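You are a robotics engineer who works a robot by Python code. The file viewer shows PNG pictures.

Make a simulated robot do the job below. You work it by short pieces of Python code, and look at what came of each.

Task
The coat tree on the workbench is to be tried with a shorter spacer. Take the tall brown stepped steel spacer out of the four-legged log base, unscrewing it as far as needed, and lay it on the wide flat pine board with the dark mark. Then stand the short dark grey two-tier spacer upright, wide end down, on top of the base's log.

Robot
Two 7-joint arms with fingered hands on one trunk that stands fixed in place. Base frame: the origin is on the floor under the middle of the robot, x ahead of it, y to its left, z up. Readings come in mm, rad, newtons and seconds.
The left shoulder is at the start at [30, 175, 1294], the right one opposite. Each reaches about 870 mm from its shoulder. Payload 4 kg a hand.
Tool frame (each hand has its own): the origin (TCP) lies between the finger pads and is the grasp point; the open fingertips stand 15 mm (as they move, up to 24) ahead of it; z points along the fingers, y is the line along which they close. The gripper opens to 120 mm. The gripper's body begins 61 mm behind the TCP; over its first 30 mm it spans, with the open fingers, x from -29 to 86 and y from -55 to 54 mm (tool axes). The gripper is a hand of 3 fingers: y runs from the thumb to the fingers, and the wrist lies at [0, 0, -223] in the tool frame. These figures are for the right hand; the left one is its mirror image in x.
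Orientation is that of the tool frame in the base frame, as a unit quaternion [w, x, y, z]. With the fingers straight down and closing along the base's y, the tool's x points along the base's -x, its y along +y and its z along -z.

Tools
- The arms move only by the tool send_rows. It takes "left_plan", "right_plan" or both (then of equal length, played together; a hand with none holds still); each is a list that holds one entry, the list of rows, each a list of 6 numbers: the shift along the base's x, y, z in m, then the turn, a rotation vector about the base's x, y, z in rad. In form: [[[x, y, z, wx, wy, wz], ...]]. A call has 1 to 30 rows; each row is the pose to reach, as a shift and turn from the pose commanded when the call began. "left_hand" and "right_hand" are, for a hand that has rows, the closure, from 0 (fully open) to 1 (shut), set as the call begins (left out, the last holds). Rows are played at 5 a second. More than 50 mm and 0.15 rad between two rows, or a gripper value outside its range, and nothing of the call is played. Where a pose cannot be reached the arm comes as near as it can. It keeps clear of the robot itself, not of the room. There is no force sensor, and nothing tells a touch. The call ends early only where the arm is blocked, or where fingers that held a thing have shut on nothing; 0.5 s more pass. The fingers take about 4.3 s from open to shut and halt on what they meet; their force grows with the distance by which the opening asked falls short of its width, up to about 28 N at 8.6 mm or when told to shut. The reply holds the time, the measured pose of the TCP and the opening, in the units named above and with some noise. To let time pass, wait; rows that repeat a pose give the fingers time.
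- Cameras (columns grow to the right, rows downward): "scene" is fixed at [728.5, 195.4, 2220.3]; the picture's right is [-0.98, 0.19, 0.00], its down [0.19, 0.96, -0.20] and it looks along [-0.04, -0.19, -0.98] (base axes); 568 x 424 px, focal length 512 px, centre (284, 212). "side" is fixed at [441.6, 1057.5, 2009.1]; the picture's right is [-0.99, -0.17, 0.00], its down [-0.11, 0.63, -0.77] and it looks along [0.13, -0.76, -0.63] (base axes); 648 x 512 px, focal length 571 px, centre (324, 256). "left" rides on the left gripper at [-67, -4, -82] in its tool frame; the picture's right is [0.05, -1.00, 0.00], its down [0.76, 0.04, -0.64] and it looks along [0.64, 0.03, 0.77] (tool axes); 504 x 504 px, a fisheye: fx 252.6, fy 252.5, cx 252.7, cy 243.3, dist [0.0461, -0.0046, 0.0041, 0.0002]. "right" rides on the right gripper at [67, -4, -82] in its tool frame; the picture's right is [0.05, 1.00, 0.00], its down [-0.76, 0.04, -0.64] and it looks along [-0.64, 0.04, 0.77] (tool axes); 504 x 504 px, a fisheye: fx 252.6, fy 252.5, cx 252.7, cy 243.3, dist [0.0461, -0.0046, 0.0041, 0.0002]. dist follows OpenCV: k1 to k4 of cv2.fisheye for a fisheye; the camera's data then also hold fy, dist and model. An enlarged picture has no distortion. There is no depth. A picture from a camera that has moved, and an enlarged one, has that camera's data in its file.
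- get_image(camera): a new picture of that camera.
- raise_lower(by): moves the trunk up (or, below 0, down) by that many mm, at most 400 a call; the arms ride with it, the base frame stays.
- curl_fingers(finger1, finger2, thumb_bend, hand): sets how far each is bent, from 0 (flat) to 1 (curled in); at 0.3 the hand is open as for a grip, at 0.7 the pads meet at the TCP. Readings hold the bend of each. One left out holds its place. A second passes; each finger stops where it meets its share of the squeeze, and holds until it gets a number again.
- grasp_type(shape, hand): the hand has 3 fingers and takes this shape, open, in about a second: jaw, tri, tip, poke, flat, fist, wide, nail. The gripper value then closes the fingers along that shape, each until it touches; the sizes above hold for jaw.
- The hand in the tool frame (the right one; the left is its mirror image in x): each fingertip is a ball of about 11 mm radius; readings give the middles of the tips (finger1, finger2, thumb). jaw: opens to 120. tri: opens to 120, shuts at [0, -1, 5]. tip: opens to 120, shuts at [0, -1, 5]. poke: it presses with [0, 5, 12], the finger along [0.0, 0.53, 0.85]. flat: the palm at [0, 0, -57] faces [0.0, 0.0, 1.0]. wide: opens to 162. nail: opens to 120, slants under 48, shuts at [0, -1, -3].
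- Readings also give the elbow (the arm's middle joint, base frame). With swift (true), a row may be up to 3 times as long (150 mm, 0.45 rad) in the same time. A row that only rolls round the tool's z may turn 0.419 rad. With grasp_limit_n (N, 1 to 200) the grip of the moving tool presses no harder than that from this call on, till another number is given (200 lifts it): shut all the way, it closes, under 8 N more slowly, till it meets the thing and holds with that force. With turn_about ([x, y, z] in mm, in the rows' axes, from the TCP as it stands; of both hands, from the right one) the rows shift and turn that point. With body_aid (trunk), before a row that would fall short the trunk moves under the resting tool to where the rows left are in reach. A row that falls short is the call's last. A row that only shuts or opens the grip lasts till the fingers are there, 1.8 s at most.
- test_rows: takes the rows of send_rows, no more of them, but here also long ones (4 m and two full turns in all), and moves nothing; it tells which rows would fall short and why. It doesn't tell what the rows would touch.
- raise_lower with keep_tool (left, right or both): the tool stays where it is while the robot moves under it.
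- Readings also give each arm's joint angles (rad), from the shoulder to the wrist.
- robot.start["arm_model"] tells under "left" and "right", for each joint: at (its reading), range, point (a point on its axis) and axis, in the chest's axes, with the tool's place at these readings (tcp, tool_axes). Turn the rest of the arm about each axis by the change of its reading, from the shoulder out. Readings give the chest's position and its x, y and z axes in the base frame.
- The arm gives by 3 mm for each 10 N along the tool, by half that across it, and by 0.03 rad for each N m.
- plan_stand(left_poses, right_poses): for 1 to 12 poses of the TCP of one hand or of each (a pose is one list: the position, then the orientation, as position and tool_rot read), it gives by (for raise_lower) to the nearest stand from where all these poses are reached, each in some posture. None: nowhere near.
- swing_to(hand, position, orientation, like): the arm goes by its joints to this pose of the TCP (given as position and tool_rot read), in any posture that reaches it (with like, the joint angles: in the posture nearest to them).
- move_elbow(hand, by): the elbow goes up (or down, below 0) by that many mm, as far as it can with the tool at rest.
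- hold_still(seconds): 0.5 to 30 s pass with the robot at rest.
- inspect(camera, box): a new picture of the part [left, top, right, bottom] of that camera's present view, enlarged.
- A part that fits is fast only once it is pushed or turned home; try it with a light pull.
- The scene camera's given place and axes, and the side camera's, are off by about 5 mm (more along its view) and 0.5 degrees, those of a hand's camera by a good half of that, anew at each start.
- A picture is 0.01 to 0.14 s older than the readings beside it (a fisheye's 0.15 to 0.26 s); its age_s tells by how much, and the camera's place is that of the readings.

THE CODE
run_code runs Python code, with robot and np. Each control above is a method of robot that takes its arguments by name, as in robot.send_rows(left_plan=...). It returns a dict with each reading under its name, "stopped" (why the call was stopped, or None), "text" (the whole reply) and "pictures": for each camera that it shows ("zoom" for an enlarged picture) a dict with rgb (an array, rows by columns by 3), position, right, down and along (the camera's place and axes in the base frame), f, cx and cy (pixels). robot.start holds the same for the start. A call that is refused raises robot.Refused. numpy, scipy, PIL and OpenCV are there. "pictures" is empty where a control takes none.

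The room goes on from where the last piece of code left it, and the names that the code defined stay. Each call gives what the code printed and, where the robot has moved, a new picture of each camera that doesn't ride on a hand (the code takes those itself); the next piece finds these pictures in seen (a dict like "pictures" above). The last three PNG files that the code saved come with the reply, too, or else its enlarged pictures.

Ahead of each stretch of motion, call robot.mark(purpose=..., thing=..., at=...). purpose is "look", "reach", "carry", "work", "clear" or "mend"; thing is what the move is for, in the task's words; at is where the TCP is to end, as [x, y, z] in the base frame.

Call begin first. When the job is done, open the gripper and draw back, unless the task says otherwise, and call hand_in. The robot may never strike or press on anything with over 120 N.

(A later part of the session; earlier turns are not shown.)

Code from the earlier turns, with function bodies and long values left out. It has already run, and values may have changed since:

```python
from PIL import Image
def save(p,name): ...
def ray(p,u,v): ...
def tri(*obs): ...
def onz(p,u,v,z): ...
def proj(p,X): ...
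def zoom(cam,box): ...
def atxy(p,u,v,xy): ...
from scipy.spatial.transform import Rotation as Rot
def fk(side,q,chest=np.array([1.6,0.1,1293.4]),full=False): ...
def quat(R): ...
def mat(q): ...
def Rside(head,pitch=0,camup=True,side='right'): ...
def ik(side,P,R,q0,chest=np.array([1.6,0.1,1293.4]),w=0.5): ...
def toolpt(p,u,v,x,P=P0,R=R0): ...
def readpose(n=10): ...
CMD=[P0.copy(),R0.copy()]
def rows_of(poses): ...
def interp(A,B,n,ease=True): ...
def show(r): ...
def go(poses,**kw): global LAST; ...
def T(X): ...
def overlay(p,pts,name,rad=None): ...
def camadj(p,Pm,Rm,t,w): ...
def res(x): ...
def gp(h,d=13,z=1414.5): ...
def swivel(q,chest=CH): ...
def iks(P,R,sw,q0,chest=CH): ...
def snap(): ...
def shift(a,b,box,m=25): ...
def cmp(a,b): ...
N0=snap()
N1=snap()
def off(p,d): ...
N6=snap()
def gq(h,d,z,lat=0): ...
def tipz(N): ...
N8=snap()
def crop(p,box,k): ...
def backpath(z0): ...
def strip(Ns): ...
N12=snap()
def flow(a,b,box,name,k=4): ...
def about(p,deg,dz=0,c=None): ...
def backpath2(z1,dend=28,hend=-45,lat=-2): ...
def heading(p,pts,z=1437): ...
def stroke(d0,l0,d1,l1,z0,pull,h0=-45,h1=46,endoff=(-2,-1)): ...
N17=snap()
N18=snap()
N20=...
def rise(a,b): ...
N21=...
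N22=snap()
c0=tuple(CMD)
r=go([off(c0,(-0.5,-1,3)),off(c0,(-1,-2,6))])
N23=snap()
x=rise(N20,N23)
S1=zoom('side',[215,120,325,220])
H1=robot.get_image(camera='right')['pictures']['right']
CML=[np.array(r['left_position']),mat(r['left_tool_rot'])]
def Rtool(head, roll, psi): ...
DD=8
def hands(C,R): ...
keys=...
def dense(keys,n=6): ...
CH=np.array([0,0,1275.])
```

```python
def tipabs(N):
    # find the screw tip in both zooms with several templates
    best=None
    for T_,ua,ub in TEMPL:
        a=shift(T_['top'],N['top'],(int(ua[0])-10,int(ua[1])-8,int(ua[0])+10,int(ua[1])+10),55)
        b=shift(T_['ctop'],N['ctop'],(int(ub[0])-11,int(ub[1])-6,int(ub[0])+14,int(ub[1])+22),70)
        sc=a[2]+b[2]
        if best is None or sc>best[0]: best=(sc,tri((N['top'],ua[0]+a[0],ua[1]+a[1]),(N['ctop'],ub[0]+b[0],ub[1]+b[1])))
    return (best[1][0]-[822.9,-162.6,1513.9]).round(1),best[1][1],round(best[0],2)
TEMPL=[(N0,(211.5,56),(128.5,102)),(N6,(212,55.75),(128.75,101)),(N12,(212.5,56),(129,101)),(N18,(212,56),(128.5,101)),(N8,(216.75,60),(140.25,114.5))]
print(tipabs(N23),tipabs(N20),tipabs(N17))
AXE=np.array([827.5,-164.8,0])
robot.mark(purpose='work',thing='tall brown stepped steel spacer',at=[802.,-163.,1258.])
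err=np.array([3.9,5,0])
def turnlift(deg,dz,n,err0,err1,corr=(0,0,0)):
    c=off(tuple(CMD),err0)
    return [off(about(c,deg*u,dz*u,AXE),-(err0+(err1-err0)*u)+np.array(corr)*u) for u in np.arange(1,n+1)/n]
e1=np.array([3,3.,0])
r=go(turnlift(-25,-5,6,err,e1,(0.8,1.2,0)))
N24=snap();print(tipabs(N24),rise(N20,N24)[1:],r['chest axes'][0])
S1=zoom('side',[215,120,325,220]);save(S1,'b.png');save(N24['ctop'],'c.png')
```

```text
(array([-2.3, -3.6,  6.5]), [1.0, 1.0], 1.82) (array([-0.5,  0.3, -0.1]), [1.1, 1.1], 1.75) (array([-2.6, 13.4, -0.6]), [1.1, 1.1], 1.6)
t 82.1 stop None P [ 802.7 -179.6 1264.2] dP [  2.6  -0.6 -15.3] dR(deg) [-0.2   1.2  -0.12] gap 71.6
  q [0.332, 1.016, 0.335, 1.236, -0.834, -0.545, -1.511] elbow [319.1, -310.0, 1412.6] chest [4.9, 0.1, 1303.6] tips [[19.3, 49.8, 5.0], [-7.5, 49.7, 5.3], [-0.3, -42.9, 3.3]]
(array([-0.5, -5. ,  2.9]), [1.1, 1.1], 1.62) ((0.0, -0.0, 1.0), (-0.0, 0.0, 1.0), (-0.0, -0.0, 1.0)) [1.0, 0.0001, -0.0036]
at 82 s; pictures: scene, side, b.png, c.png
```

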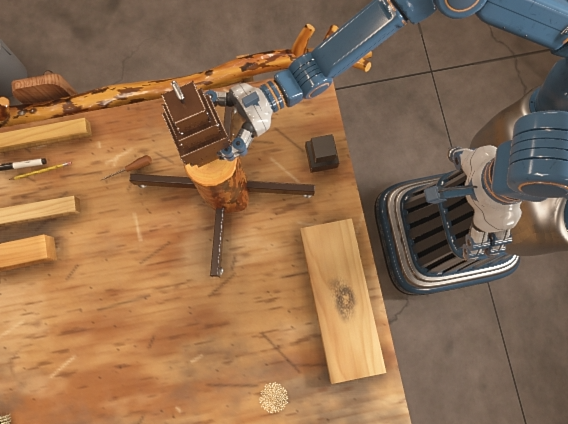

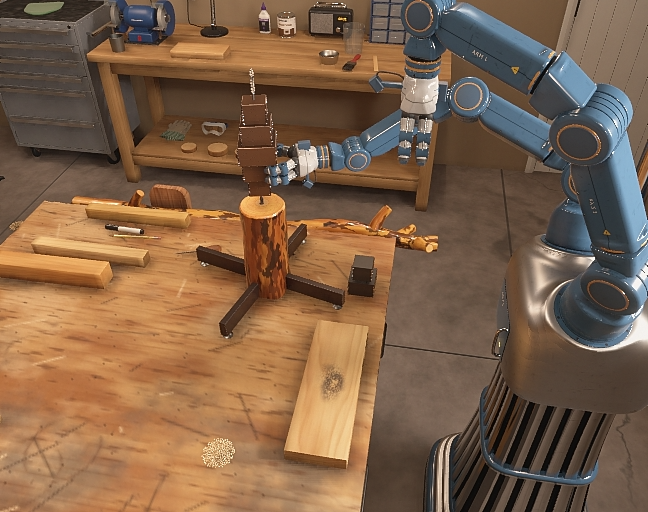

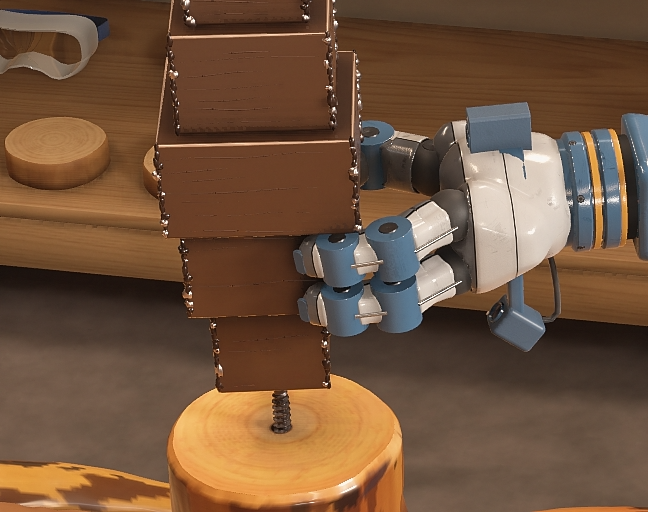

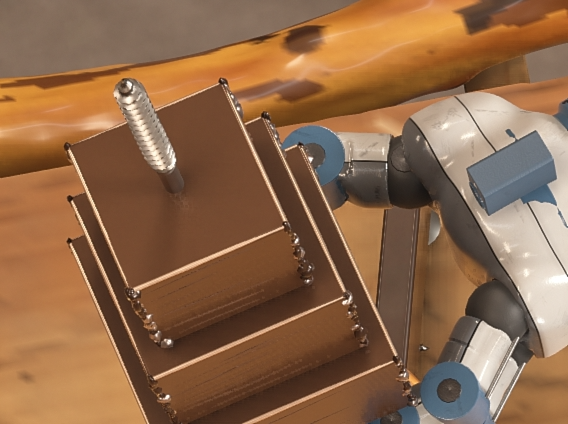

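```python
hh,_=heading(N24['ctop'],[(69,147),(132,291),(287,226),(222,82)],1440);print(hh)
e0=np.array([2.6,-0.6,0]);e1=np.array([2.6,0.5,0])
r=go(turnlift(-20-hh.mean(),1,7,e0,e1,(0.2,1.6,0)))
N25=snap();t=tipabs(N25);print(t,rise(N20,N25)[1:],r['chest axes'][0])
c0=tuple(CMD);cor=np.clip(-t[0]*0.35,-3,3)*[1,1,0]+[1.2,0,0]
dz=-(t[0][2]+16)
r=go([off(c0,(cor+[0,0,dz])*u) for u in (0.2,0.45,0.75,1)])
N26=snap();t=tipabs(N26);print(t,rise(N20,N26)[1:],r['chest axes'][0])
S1=zoom('side',[215,120,325,220]);save(S1,'b.png');save(N26['ctop'],'c.png')
```

```text
[13.3 13.  13.3 13.7]
t 83.9 stop None P [ 799.4 -160.6 1263.4] dP [  3.2   1.9 -17.1] dR(deg) [-0.58  1.22  0.6 ] gap 71.4
  q [-0.038, 1.051, 0.091, 1.3, 0.391, -0.915, -2.278] elbow [335.6, -209.1, 1436.5] chest [5.9, -1.6, 1305.7] tips [[19.7, 49.7, 4.9], [-6.0, 50.3, 5.2], [-0.3, -42.9, 3.3]]
(array([ 0. , -0.1,  0. ]), [1.1, 1.1], 1.87) ((-0.4, -0.4, 0.99), (0.0, -0.1, 0.99), (0.1, -0.1, 0.97)) [1.0, 0.0001, -0.0044]
t 84.9 stop None P [ 798.9 -161.4 1261.4] dP [ 1.5  1.  -3.1] dR(deg) [-1.02  0.29  0.44] gap 71.4
  q [-0.037, 1.07, 0.086, 1.281, 0.375, -0.923, -2.267] elbow [336.3, -204.2, 1431.8] chest [2.1, 0.1, 1305.7] tips [[18.7, 50.8, 4.5], [-8.6, 49.7, 5.9], [-0.3, -42.9, 3.3]]
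(array([ 0. , -0.1,  0. ]), [1.0, 1.0], 1.89) ((-0.5, -0.4, 0.99), (0.0, -0.1, 0.99), (0.1, -0.1, 0.97)) [1.0, 0.0001, -0.0019]
at 85 s; pictures: scene, side, b.png, c.png
```

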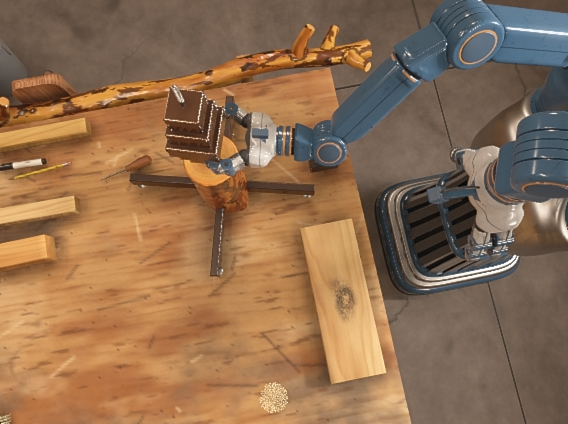

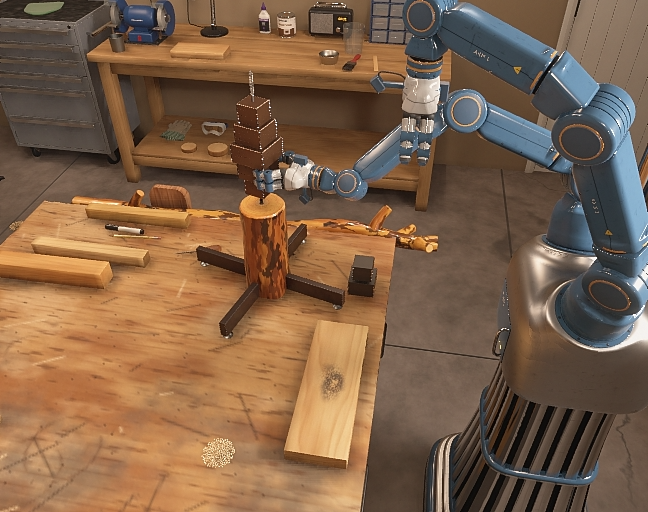

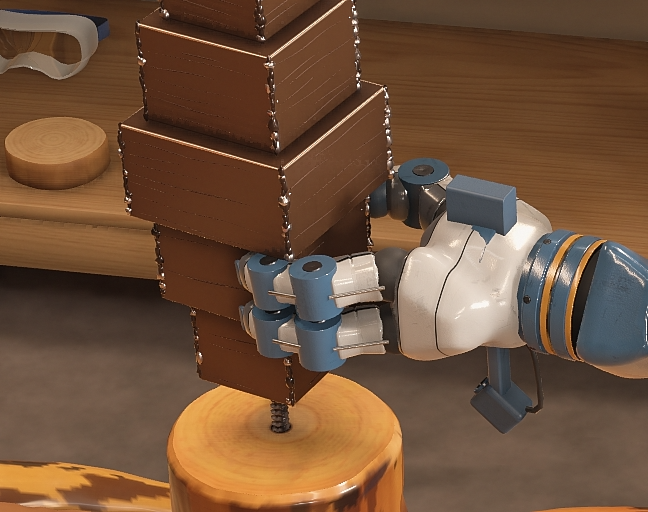

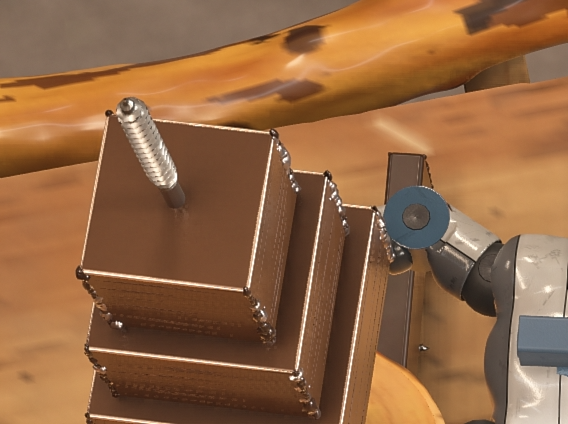

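```python
print(heading(N26['ctop'],[(80,272),(247,290),(273,133),(109,114)]))
cmp(N0,N26)
robot.mark(purpose='mend',thing='tall brown stepped steel spacer',at=[800.,-165.,1262.])
c0=tuple(CMD)
r=go([off(about(c0,3,0,AXE),(0,0.7,0)),off(about(c0,6,0,AXE),(0,1.5,0))])
N27=snap();t=tipabs(N27);print(t,r['chest axes'][0]);cmp(N26,N27)
S1=zoom('side',[215,120,325,220]);save(S1,'b.png');save(N27['ctop'],'c.png')
```

```text
(array([72.3, 71.7, 71.7, 71.5]), array([ 826.3, -165.1, 1432.2]))
tip side px(.36mm) (-0.0, -0.2, 0.96) tip scene px(.3mm) (-0.2, -0.8, 0.92) log (-0.5, -0.3, 0.99) legs (-0.0, -0.1, 0.98) (0.1, -0.1, 0.96) (-0.0, -0.1, 1.0)
t 85.8 stop None P [ 799.5 -163.9 1262.3] dP [ 2.2  0.2 -2.2] dR(deg) [-1.29  0.09 -0.6 ] gap 71.6
  q [0.0, 1.044, 0.086, 1.314, 0.241, -0.871, -2.182] elbow [334.4, -219.0, 1435.1] chest [1.9, 0.2, 1305.6] tips [[17.4, 51.1, 5.1], [-8.6, 49.7, 5.9], [-0.3, -42.9, 3.3]]
(array([ 0. , -0.1,  0.1]), [1.1, 1.1], 1.89) [1.0, 0.0, -0.0017]
tip side px(.36mm) (0.0, -0.0, 0.97) tip scene px(.3mm) (0.0, 0.1, 0.94) log (0.2, -0.0, 0.99) legs (-0.0, 0.0, 1.0) (-0.0, 0.0, 1.0) (-0.0, -0.0, 1.0)
at 86 s; pictures: scene, side, b.png, c.png
```

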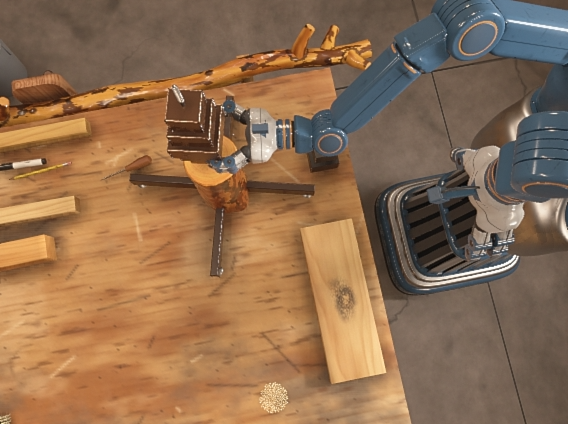

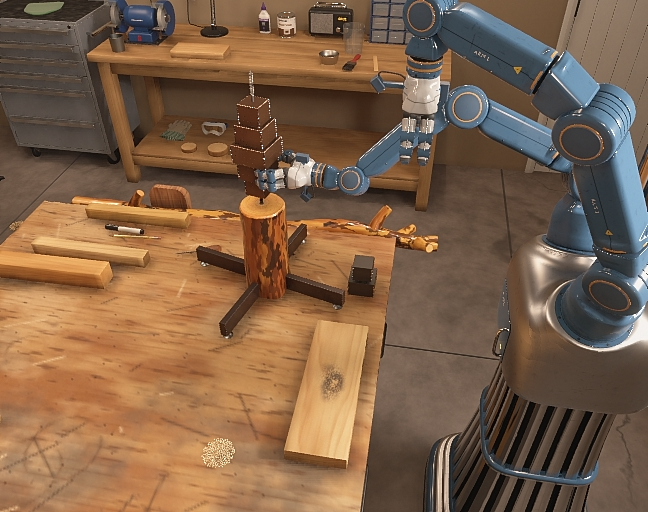

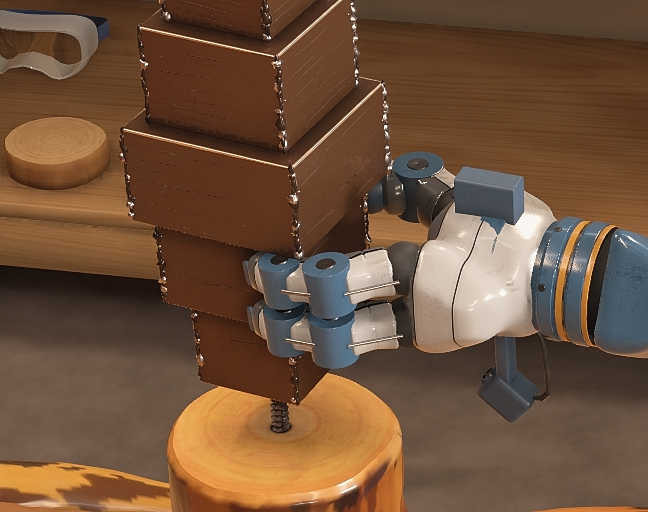

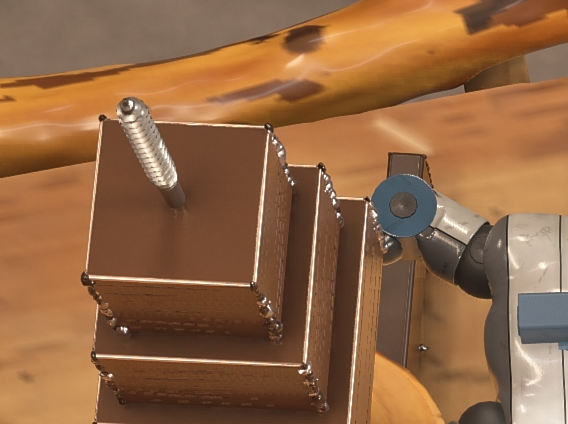

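```python
c0=tuple(CMD)
r=go([off(about(c0,24*u,3*u,AXE),(0,-0.5*u,0)) for u in np.arange(1,7)/6])
N28=snap();t=tipabs(N28);print(t,r['chest axes'][0]);cmp(N0,N28)
S1=zoom('side',[215,120,325,220]);save(S1,'b.png');save(N28['ctop'],'c.png')
```

```text
t 87.5 stop None P [ 798.4 -176.1 1263.2] dP [-1.2  0.8 -4.3] dR(deg) [-0.58  0.08 -1.63] gap 68.6
  q [0.25, 1.002, 0.229, 1.288, -0.574, -0.632, -1.67] elbow [321.3, -290.2, 1425.5] chest [0.5, 1.4, 1304.4] tips [[16.5, 49.7, 6.3], [-9.4, 49.8, 5.3], [-0.1, -35.1, 0.8]]
(array([ 0.1, -0.1,  0.1]), [1.0, 1.0], 1.87) [1.0, 0.0, -0.0007]
tip side px(.36mm) (-0.1, -0.2, 0.94) tip scene px(.3mm) (-0.3, -0.7, 0.94) log (-0.2, -0.3, 1.0) legs (-0.0, -0.1, 0.98) (0.1, -0.1, 0.97) (-0.0, -0.1, 1.0)
at 87 s; pictures: scene, side, b.png, c.png
```

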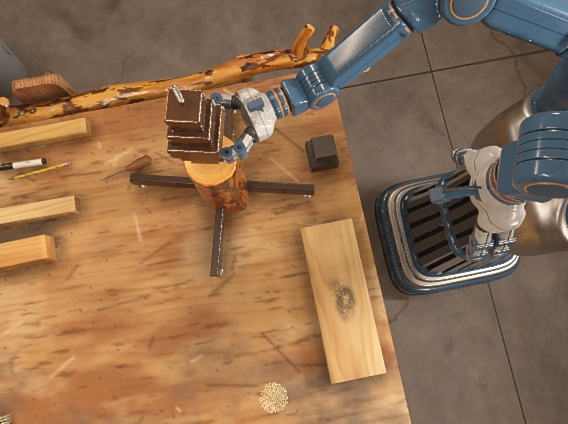

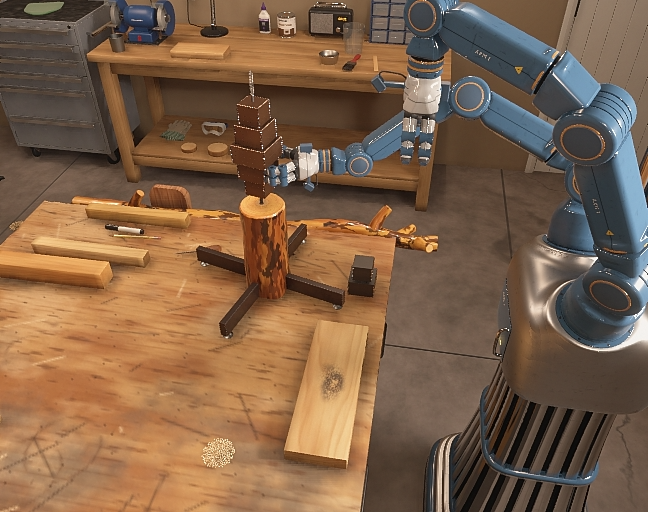

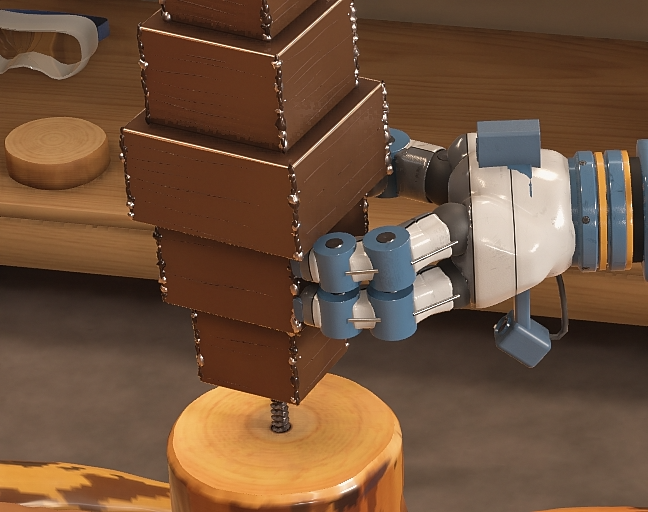

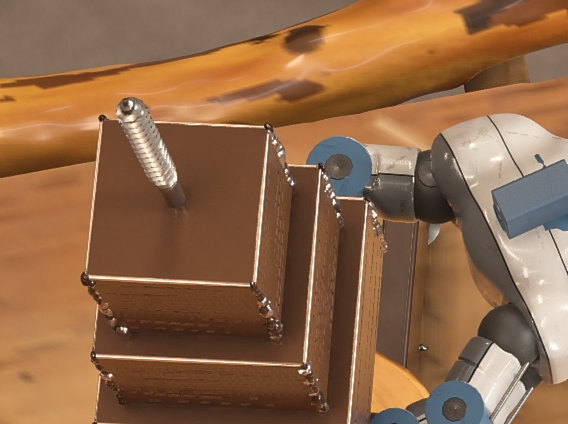

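```python
for n,N in (('N1',N1),('N25',N25),('N26',N26),('N27',N27),('N28',N28)):
    print(n,[shift(N0['ctop'],N['ctop'],b) for b in ((74,262,104,290),(240,272,268,296),(92,108,116,135),(255,118,283,142),(114,95,142,120))],shift(N0['low'],N['low'],(95,5,135,125)),shift(N0['low'],N['low'],(160,130,195,255)))
for n,N in (('N23',N23),('N24',N24),('N25',N25),('N26',N26),('N27',N27),('N28',N28)):
    print(n,[shift(N0['base'],N['base'],b) for b in ((110,410,170,478),(440,320,495,392),(40,195,100,265),(495,220,585,355),(385,412,560,470))])
flow(N0['base'],N28['base'],(0,0,648,512),'a.png',2)
Image.fromarray(np.hstack([N0['low']['rgb'],N28['low']['rgb']]).astype(np.uint8)).save('b.png')
H1=robot.get_image(camera='right')['pictures']['right'];save(H1,'c.png')
```

```text
N1 [(1.2, -1.1, 0.98), (1.2, -0.8, 0.93), (1.7, -1.0, 0.96), (1.7, -0.6, 0.61), (1.9, -1.1, 0.99)] (0.4, -0.8, 0.95) (0.1, -0.7, 0.95)
N25 [(-4.7, -5.4, 0.91), (-5.9, 3.8, 0.88), (4.9, -4.6, 0.81), (3.7, 4.3, 0.77), (-0.3, -0.8, 0.92)] (-2.2, -5.8, 0.93) (-1.9, -4.6, 0.93)
N26 [(-4.6, -5.4, 0.9), (-5.8, 3.8, 0.87), (5.0, -4.6, 0.81), (3.8, 4.3, 0.78), (-0.2, -0.8, 0.92)] (-2.2, -5.8, 0.93) (-1.9, -4.5, 0.92)
N27 [(0.3, -0.1, 0.97), (0.4, -1.1, 0.9), (-0.9, -0.0, 0.99), (-0.7, -1.2, 0.81), (-0.2, -0.7, 0.96)] (0.3, 0.1, 0.97) (0.2, -0.0, 0.96)
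N28 [(0.2, -0.0, 0.98), (0.4, -1.1, 0.91), (-1.0, 0.0, 0.99), (-0.8, -1.2, 0.84), (-0.3, -0.7, 0.94)] (0.2, 0.1, 0.97) (0.2, -0.0, 0.96)
N23 [(-0.1, 0.0, 0.98), (-0.0, -0.0, 0.98), (-0.0, -0.0, 1.0), (0.0, -0.0, 1.0), (0.1, -0.0, 0.98)]
N24 [(-0.1, -0.0, 0.98), (-0.0, -0.0, 0.98), (-0.0, -0.0, 1.0), (0.0, -0.0, 1.0), (0.1, -0.0, 0.97)]
N25 [(-0.0, -0.1, 0.98), (0.1, -0.1, 0.97), (-0.0, -0.1, 1.0), (0.0, 0.0, 1.0), (0.1, -0.0, 0.97)]
N26 [(-0.0, -0.1, 0.98), (0.1, -0.1, 0.96), (-0.0, -0.1, 1.0), (0.0, 0.0, 1.0), (0.1, -0.0, 0.97)]
N27 [(-0.0, -0.1, 0.98), (0.1, -0.1, 0.96), (-0.0, -0.1, 1.0), (0.0, 0.0, 1.0), (0.1, -0.0, 0.97)]
N28 [(-0.0, -0.1, 0.98), (0.1, -0.1, 0.97), (-0.0, -0.1, 1.0), (0.0, -0.0, 1.0), (0.1, -0.0, 0.97)]
at 87 s; pictures: a.png, b.png, c.png
```

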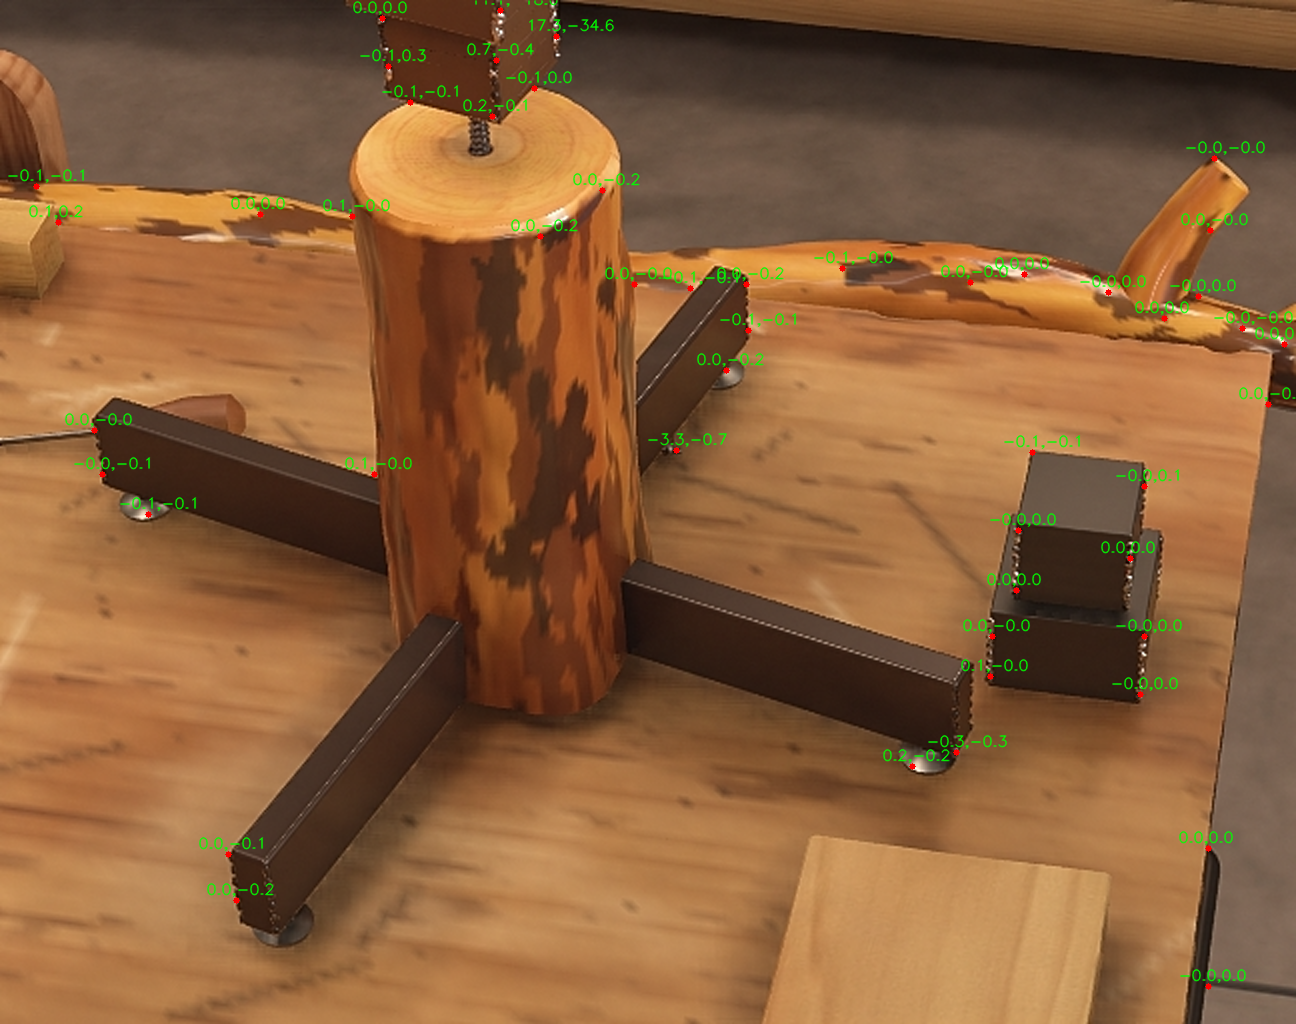

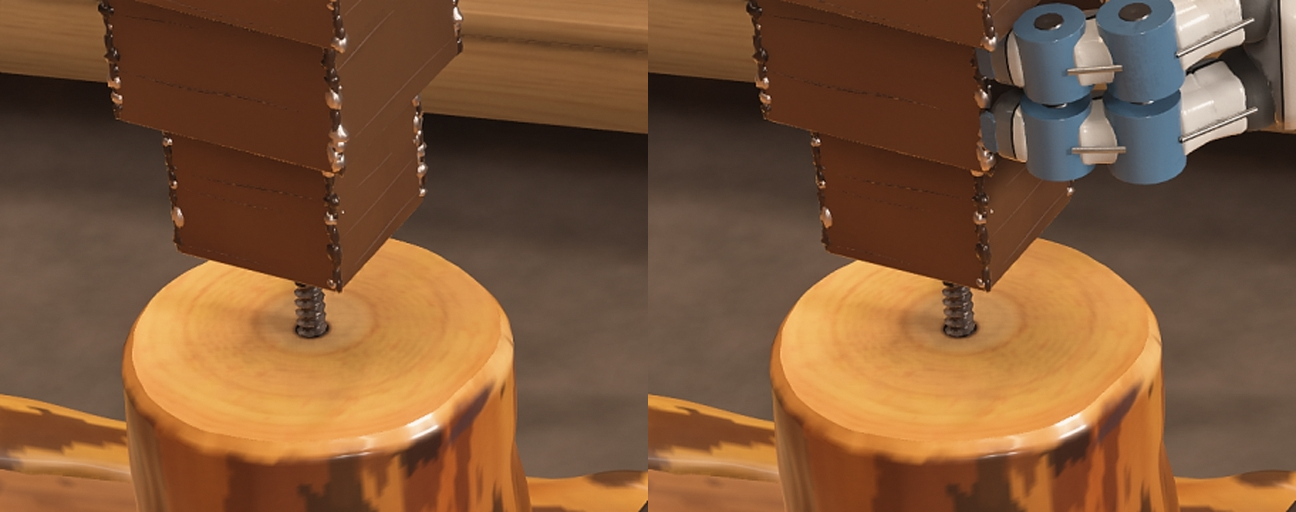

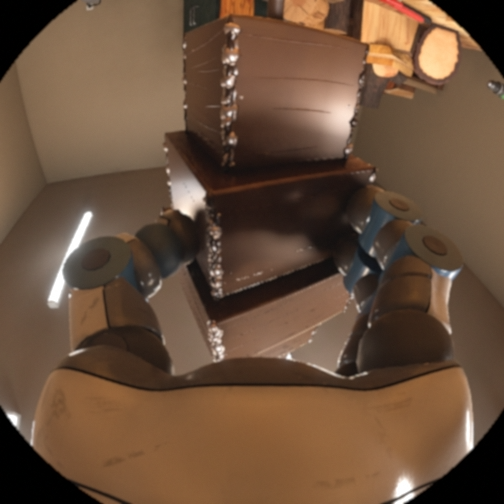

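```python
for i,st in enumerate((16,7,6)):
    c0=tuple(CMD)
    r=go([off(c0,(-0.05*st,0,st/2)),off(c0,(-0.1*st,0,st))])
    N29=snap();t=tipabs(N29);x=rise(N28,N29);print('  tip',t,x[1:],r['chest axes'][0])
    dz=r['right_position'][2]-CMD[0][2]
    if np.abs(t[0]).max()>1.0 or abs(x[1][1])>2 or dz<-22 or r['stopped']: break
S1=zoom('side',[215,120,325,220]);save(S1,'a.png');save(N29['ctop'],'b.png');H1=robot.get_image(camera='right')['pictures']['right'];save(H1,'c.png')
```

```text
t 88.3 stop None P [ 797.6 -176.  1264.4] dP [ -0.4   0.9 -19.1] dR(deg) [-0.5   1.24 -1.87] gap 68.8
  q [0.257, 0.984, 0.25, 1.306, -0.559, -0.604, -1.691] elbow [320.4, -289.1, 1429.3] chest [3.9, 0.1, 1306.1] tips [[17.9, 49.8, 5.5], [-7.8, 50.2, 4.6], [-0.1, -35.1, 0.8]]
  tip (array([ 0.1, -0.1,  0.1]), [1.1, 1.1], 1.81) ((0.0, 0.0, 1.0), (-0.0, 0.0, 1.0), (-0.0, 0.0, 1.0)) [1.0, 0.0, -0.0028]
t 89.2 stop None P [ 800.3 -178.1 1276.6] dP [  3.   -1.2 -13.9] dR(deg) [-0.46  1.   -0.23] gap 64.5
  q [0.272, 0.972, 0.272, 1.288, -0.641, -0.571, -1.632] elbow [317.9, -293.2, 1431.4] chest [4.6, -1.7, 1304.8] tips [[19.0, 47.7, 5.8], [-3.0, 47.0, 5.1], [-0.4, -35.9, 1.6]]
  tip (array([  8.7,  -7.8, -23.6]), [10.2, 10.2], 0.73) ((0.2, 0.2, 1.0), (-0.0, 0.1, 0.99), (-0.0, 0.0, 0.99)) [1.0, 0.0, -0.0039]
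at 89 s; pictures: scene, side, a.png, b.png, c.png
```

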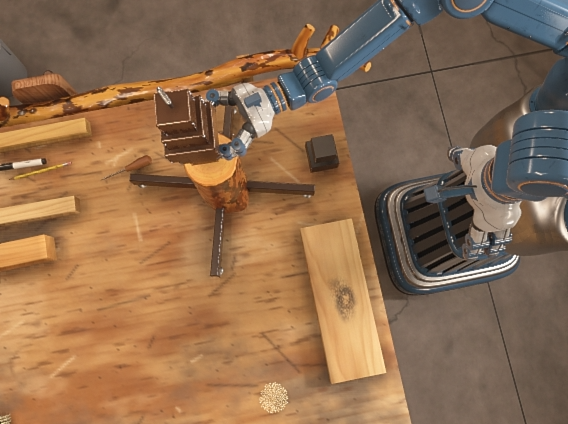

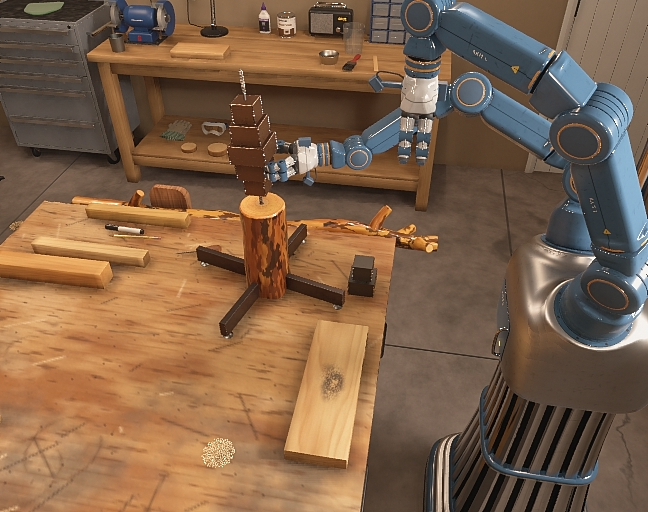

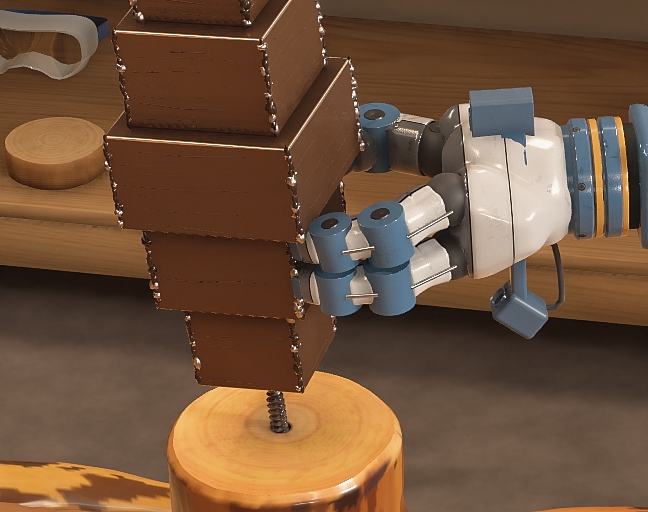

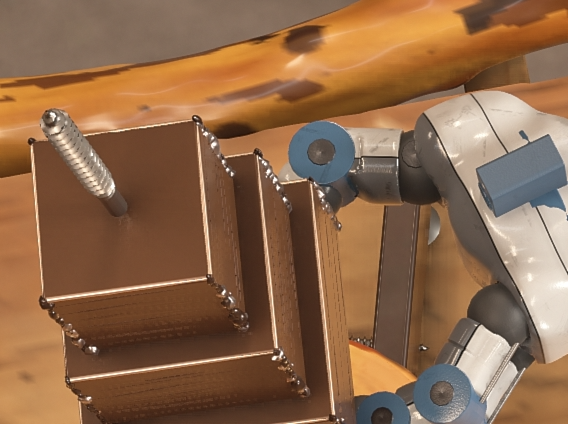

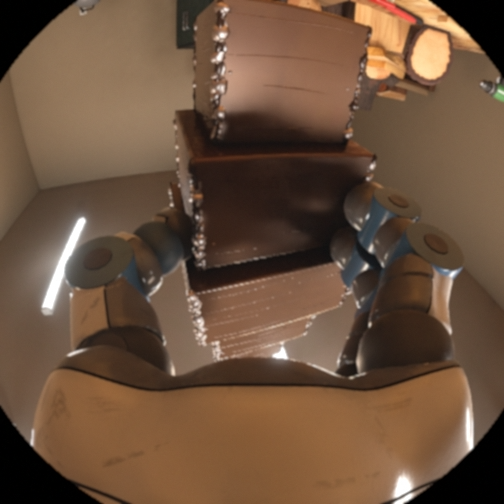

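```python
c0=tuple(CMD)
r=go([off(c0,d) for d in ((-0.5,0,-3),(-1.2,0,-7),(-2,0,-12),(-2.5,0,-17),(-3,0,-21))])
N30=snap();print(tipabs(N30),rise(N28,N30)[1:],r['chest axes'][0])
S1=zoom('side',[215,120,325,220]);save(N30['top'],'a.png');save(N30['ctop'],'b.png');H1=robot.get_image(camera='right')['pictures']['right'];save(H1,'c.png')
```

```text
t 90.7 stop None P [ 794.7 -177.4 1271.1] dP [ 0.4 -0.5  1.6] dR(deg) [-0.66 -0.58 -0.32] gap 64.4
  q [0.279, 0.99, 0.264, 1.297, -0.641, -0.625, -1.648] elbow [319.1, -294.8, 1422.5] chest [1.9, -1.4, 1305.4] tips [[16.6, 47.5, 5.5], [-5.5, 46.5, 5.2], [0.3, -37.1, 2.7]]
(array([10.6,  0. ,  0.9]), [1.0, 1.0], 1.73) ((0.1, 0.2, 1.0), (-0.0, 0.0, 0.99), (-0.1, 0.0, 0.99)) [1.0, 0.0, -0.0007]
at 91 s; pictures: scene, side, a.png, b.png, c.png
```

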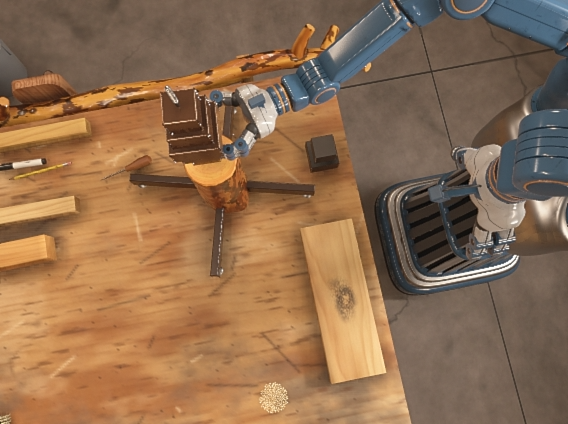

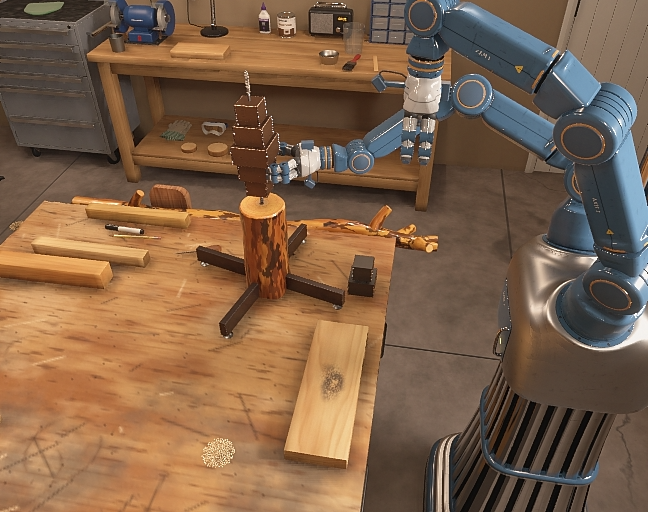

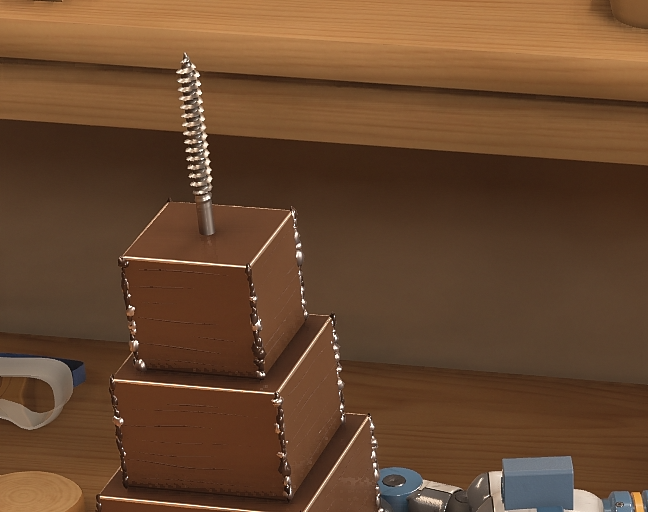

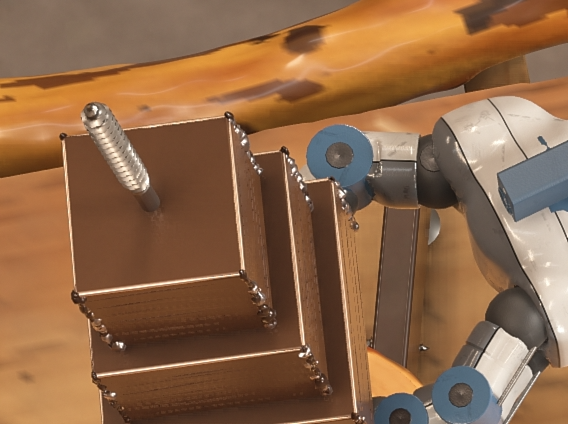

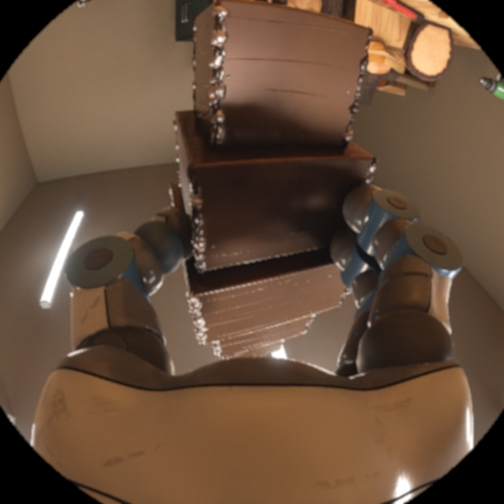

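```python
print(heading(N30['ctop'],[(64,137),(77,295),(243,274),(229,116)]))
c0=tuple(CMD)
r=go([off(c0,(-2,0,-1.5)),off(c0,(-3.5,0,-3))]);print(tipabs(snap()))
robot.mark(purpose='reach',thing='tall brown stepped steel spacer',at=list(map(float,gp(-4,0,1412)[0])))
c=tuple(CMD);z0=c[0][2]
p=[c,c,off(c,-5*c[1][:,2]),off(c,-16*c[1][:,2])]
for h,d,z in [(15,60,z0+2),(12,66,z0+18),(9,66,z0+45),(5,64,z0+75),(2,60,z0+105),(-1,55,z0+128),(-3,48,1410),(-4,40,1413)]:
    p.append(gp(h,d,z))
r=go(p,right_hand=0.0)
N31=snap();print(tipabs(N31),rise(N28,N31)[1:]);print(r['left_position'],r['left_tool_rot'])
save(N31['top'],'a.png');save(N31['ctop'],'b.png')
```

```text
(array([85.8, 86.5, 85.4, 86.5]), array([ 834.15, -165.5 , 1432.2 ]))
t 91.5 stop None P [ 792.4 -176.9 1269.6] dP [1.6 0.  3.1] dR(deg) [-0.89 -0.69 -0.23] gap 64.5
  q [0.279, 0.984, 0.26, 1.316, -0.632, -0.639, -1.66] elbow [314.4, -297.1, 1428.2] chest [1.2, -0.7, 1306.3] tips [[16.6, 47.5, 5.5], [-5.5, 46.5, 5.2], [0.3, -37.1, 2.7]]
(array([0.2, 0.1, 0. ]), [1.1, 1.1], 1.68)
t 95.6 stop None P [ 785.9 -161.7 1413.9] dP [0.8 0.3 0.9] dR(deg) [-0.08  0.08  0.03] gap 119.4
  q [-0.103, 0.754, 0.028, 1.354, 0.34, -0.59, -2.232] elbow [283.1, -224.3, 1517.6] chest [0.8, -0.4, 1305.6] tips [[15.0, 70.2, 4.4], [-15.1, 71.0, 4.7], [0.0, -72.2, 3.4]]
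(array([0.2, 0.1, 0. ]), [1.1, 1.1], 1.67) ((-0.6, 0.2, 1.0), (-0.1, 0.1, 0.98), (-0.1, 0.0, 0.99))
[438.6, 93.1, 1511.1] [0.0, 0.0, 1.0, 0.0]
at 96 s; pictures: scene, side, a.png, b.png
```

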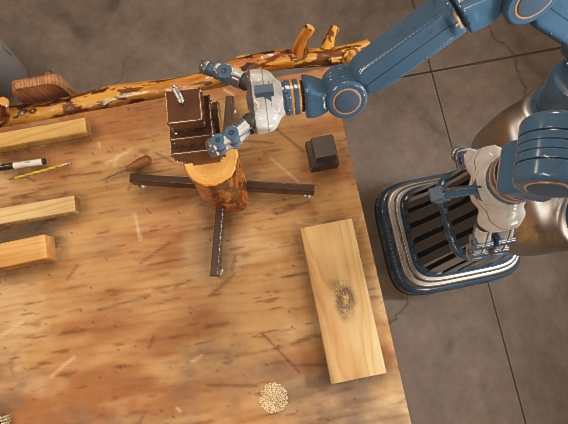

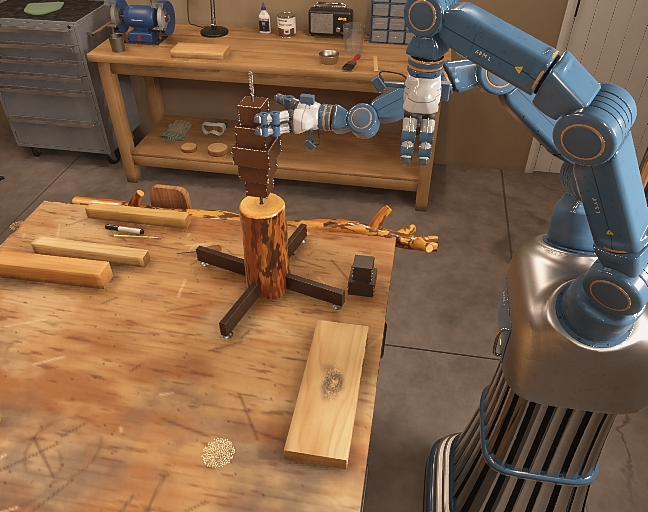

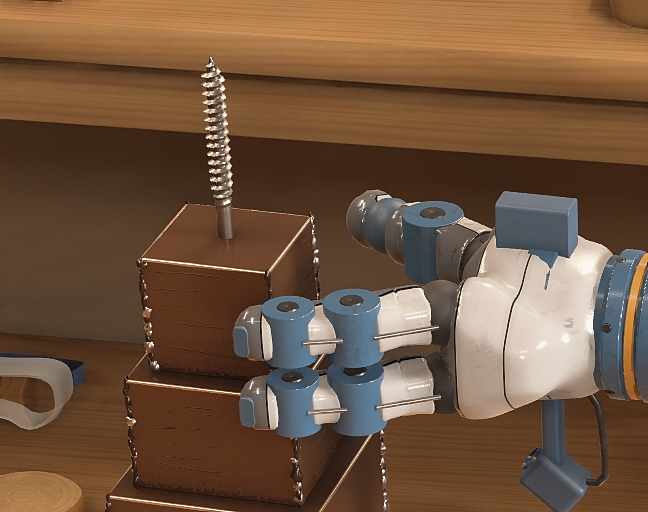

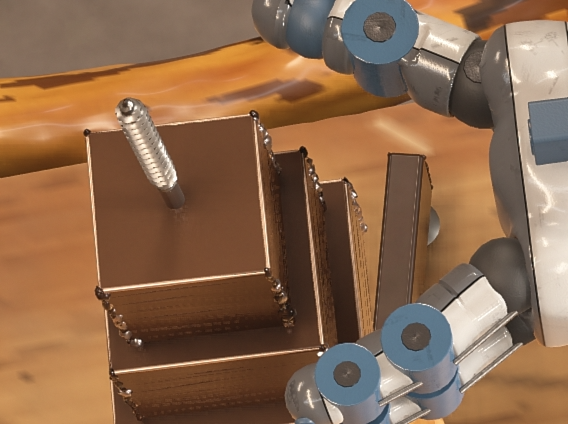

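```python
r=robot.raise_lower(by=-75,keep_tool='right');show(r);LAST=r
CH=np.array(r['chest position'])
CML=[np.array(r['left_position']),mat(r['left_tool_rot'])];ql=np.array(r['left_joint angles']);print(CML[0],ql)
ZL=1203.5;HL=-9.5
for q0 in ([-0.4,1.2,-0.3,1.1,0,-0.6,1.6],[-0.5,1.25,-0.6,1.1,0,-0.6,1.9]):
    qt,e=ik('left',*gp(HL,85,ZL),np.array(q0),CH);print(qt.round(2),e,fk('left',qt,CH,True)[2][3].round(0))
    for u in np.linspace(0,1,9):
        P,R,pts=fk('left',ql+(qt-ql)*u,CH,True);print('   ',P.round(0),R[:,2].round(2),pts[5].round(0))
    qg,e=ik('left',*gp(HL,11,ZL),qt,CH);print(' grasp',qg.round(2),e)
print(fk('right',np.array(r['right_joint angles']),CH,True)[2])
```

```text
t 97.3 stop None P [ 785.4 -162.4 1415. ] dP [ 0.3 -0.4  2. ] dR(deg) [-0.08  0.    0.03] gap 119.3
  q [-0.197, 0.689, -0.052, 1.229, 0.565, -0.424, -2.417] elbow [264.7, -210.6, 1463.8] chest [0.7, 0.3, 1230.3] tips [[15.0, 70.2, 4.4], [-15.1, 71.0, 4.7], [0.0, -72.2, 3.4]]
[ 437.5   93.9 1435.9] [-0.571  0.417 -0.115  0.995 -0.279  1.881  1.967]
[-0.68  1.25 -0.35  1.19  0.56 -0.74  1.16] 0.0018763852969982367 [ 292.   16. 1365.]
    [ 437.   93. 1437.] [-0.  0. -1.] [ 437.   93. 1659.]
    [ 504.   23. 1395.] [ 0.15 -0.15 -0.98] [ 470.   56. 1612.]
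    [ 562.  -45. 1358.] [ 0.3  -0.3  -0.91] [ 496.   21. 1560.]
    [ 612. -104. 1327.] [ 0.43 -0.41 -0.8 ] [ 515.  -12. 1505.]
    [ 656. -148. 1299.] [ 0.57 -0.48 -0.66] [ 528.  -41. 1447.]
    [ 693. -175. 1274.] [ 0.71 -0.49 -0.51] [ 535.  -66. 1387.]
    [ 722. -183. 1249.] [ 0.83 -0.43 -0.34] [ 536.  -87. 1326.]
    [ 739. -174. 1226.] [ 0.93 -0.32 -0.17] [ 532. -103. 1264.]
    [ 741. -151. 1203.] [ 0.99 -0.17  0.  ] [ 522. -114. 1204.]
 grasp [-0.51  1.57 -0.27  0.44  0.87 -0.43  0.7 ] 0.013458032412868066
[-0.85  1.35 -0.69  1.19  0.64 -0.62  1.44] 0.0025434091112139126 [ 265.  -28. 1354.]
    [ 437.   93. 1437.] [-0.  0. -1.] [ 437.   93. 1659.]
    [ 503.   26. 1389.] [ 0.14 -0.13 -0.98] [ 473.   54. 1608.]
    [ 560.  -38. 1344.] [ 0.27 -0.24 -0.93] [ 500.   16. 1552.]
    [ 611.  -92. 1305.] [ 0.41 -0.33 -0.85] [ 519.  -18. 1493.]
    [ 656. -132. 1270.] [ 0.56 -0.38 -0.74] [ 531.  -48. 1434.]
    [ 693. -157. 1241.] [ 0.71 -0.38 -0.6 ] [ 536.  -73. 1374.]
    [ 722. -167. 1219.] [ 0.84 -0.33 -0.43] [ 535.  -93. 1315.]
    [ 739. -163. 1207.] [ 0.94 -0.26 -0.23] [ 530. -106. 1258.]
    [ 741. -151. 1203.] [ 0.99 -0.17  0.  ] [ 522. -114. 1204.]
 grasp [-0.56  1.6  -0.55  0.44  1.07 -0.37  0.8 ] 0.0179535743597081
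[array([  30.3, -119.8, 1080.2]), array([  30.2085689 , -174.709539  , 1230.49652081]), array([  92.40435845, -189.43861001, 1307.12933512]), array([ 265.23924353, -212.65457714, 1465.86947299]), array([ 368.64466157, -197.44871398, 1471.87207626]), array([ 563.07980534, -146.50146435, 1415.01424812]), array([ 632.91218304, -151.34265395, 1415.05792731])]
at 97 s; pictures: scene, side
```

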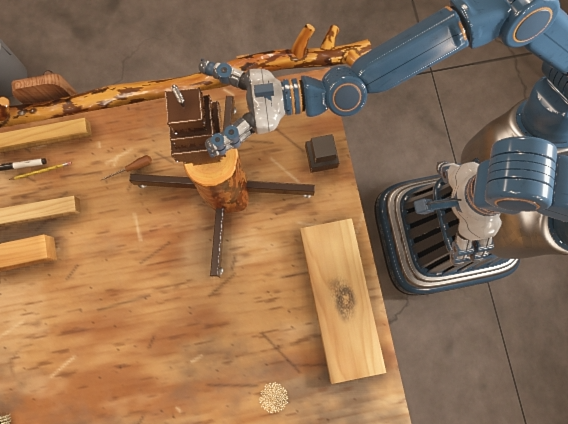

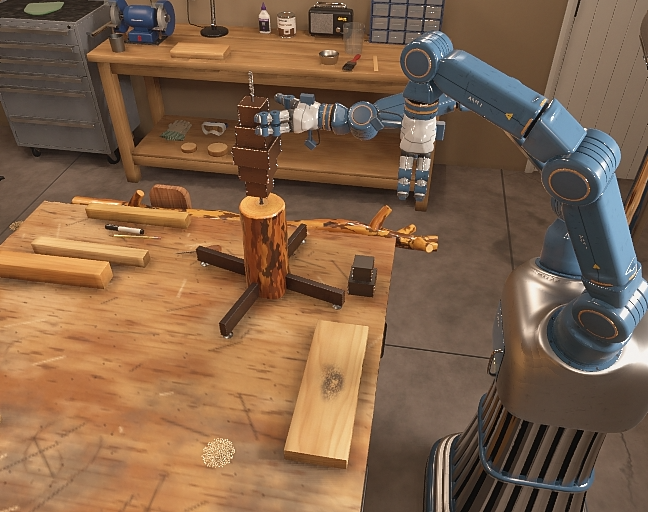

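```python
VIA=(np.array([725.,10,1200]),Rside(-12,0,False))
qt,e=ik('left',*VIA,np.array([-0.25,1.05,0.0,1.4,0,-0.7,1.6]),CH);print(qt.round(2),e,fk('left',qt,CH,True)[2][3].round(0))
tr=[fk('left',ql+(qt-ql)*u,CH,True) for u in np.linspace(0,1,9)]
for P,R,pts in tr: print('   ',P.round(0),R[:,2].round(2),pts[5].round(0))
def rows_l(poses):
    return [[list(map(float,np.r_[(P-CML[0])/1000,Rot.from_matrix(R@CML[1].T).as_rotvec()])) for P,R in poses]]
def showl(r):
    P=np.array(r['left_position']);R=mat(r['left_tool_rot'])
    print(' L P',P,'dP',(P-CML[0]).round(1),'dR(deg)',np.degrees(Rot.from_matrix(R@CML[1].T).as_rotvec()).round(2),'gap',r['left_finger_gap'])
    print('  q',r['left_joint angles'],'elbow',r['left_elbow'],'tips',r['left_fingertips'])
def go2(rp,lp,**kw):
    global LAST
    a={}
    if rp: a['right_plan']=rows_of(rp)
    if lp: a['left_plan']=rows_l(lp)
    r=robot.send_rows(**a,**kw)
    if rp: CMD[:]=[rp[-1][0].copy(),rp[-1][1].copy()]
    if lp: CML[:]=[lp[-1][0].copy(),lp[-1][1].copy()]
    LAST=r;show(r);showl(r)
    if r['stopped']: print(r['text'])
    return r
if min(t[0][1] for t in tr)>-5 and min(t[0][2] for t in tr)>1155:
    robot.mark(purpose='reach',thing='tall brown stepped steel spacer',at=list(map(float,gp(HL,11,ZL)[0])))
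    r=robot.swing_to(hand='left',position=list(map(float,VIA[0])),orientation=quat(VIA[1]),like=list(map(float,qt)))
    CML[:]=[VIA[0].copy(),VIA[1].copy()];show(r);showl(r)
```

```text
[-0.32  0.94 -0.16  1.63  0.03 -0.92  1.34] 0.0006455406178609281 [ 308.  151. 1416.]
    [ 437.   93. 1437.] [-0.  0. -1.] [ 437.   93. 1659.]
    [ 508.   53. 1389.] [ 0.17 -0.1  -0.98] [ 469.   76. 1607.]
    [ 571.   17. 1346.] [ 0.34 -0.2  -0.92] [ 495.   62. 1551.]
    [ 624.  -11. 1309.] [ 0.49 -0.29 -0.82] [ 515.   53. 1492.]
    [ 668.  -30. 1278.] [ 0.63 -0.35 -0.69] [ 528.   48. 1432.]
    [ 701.  -37. 1252.] [ 0.76 -0.37 -0.54] [ 533.   46. 1372.]
    [ 723.  -32. 1231.] [ 0.86 -0.35 -0.37] [ 531.   47. 1312.]
    [ 731.  -16. 1213.] [ 0.94 -0.3  -0.18] [ 523.   50. 1255.]
    [ 725.   10. 1200.] [ 0.98 -0.21 -0.  ] [ 507.   56. 1200.]
at 97 s; pictures: none, as the robot has not moved
```

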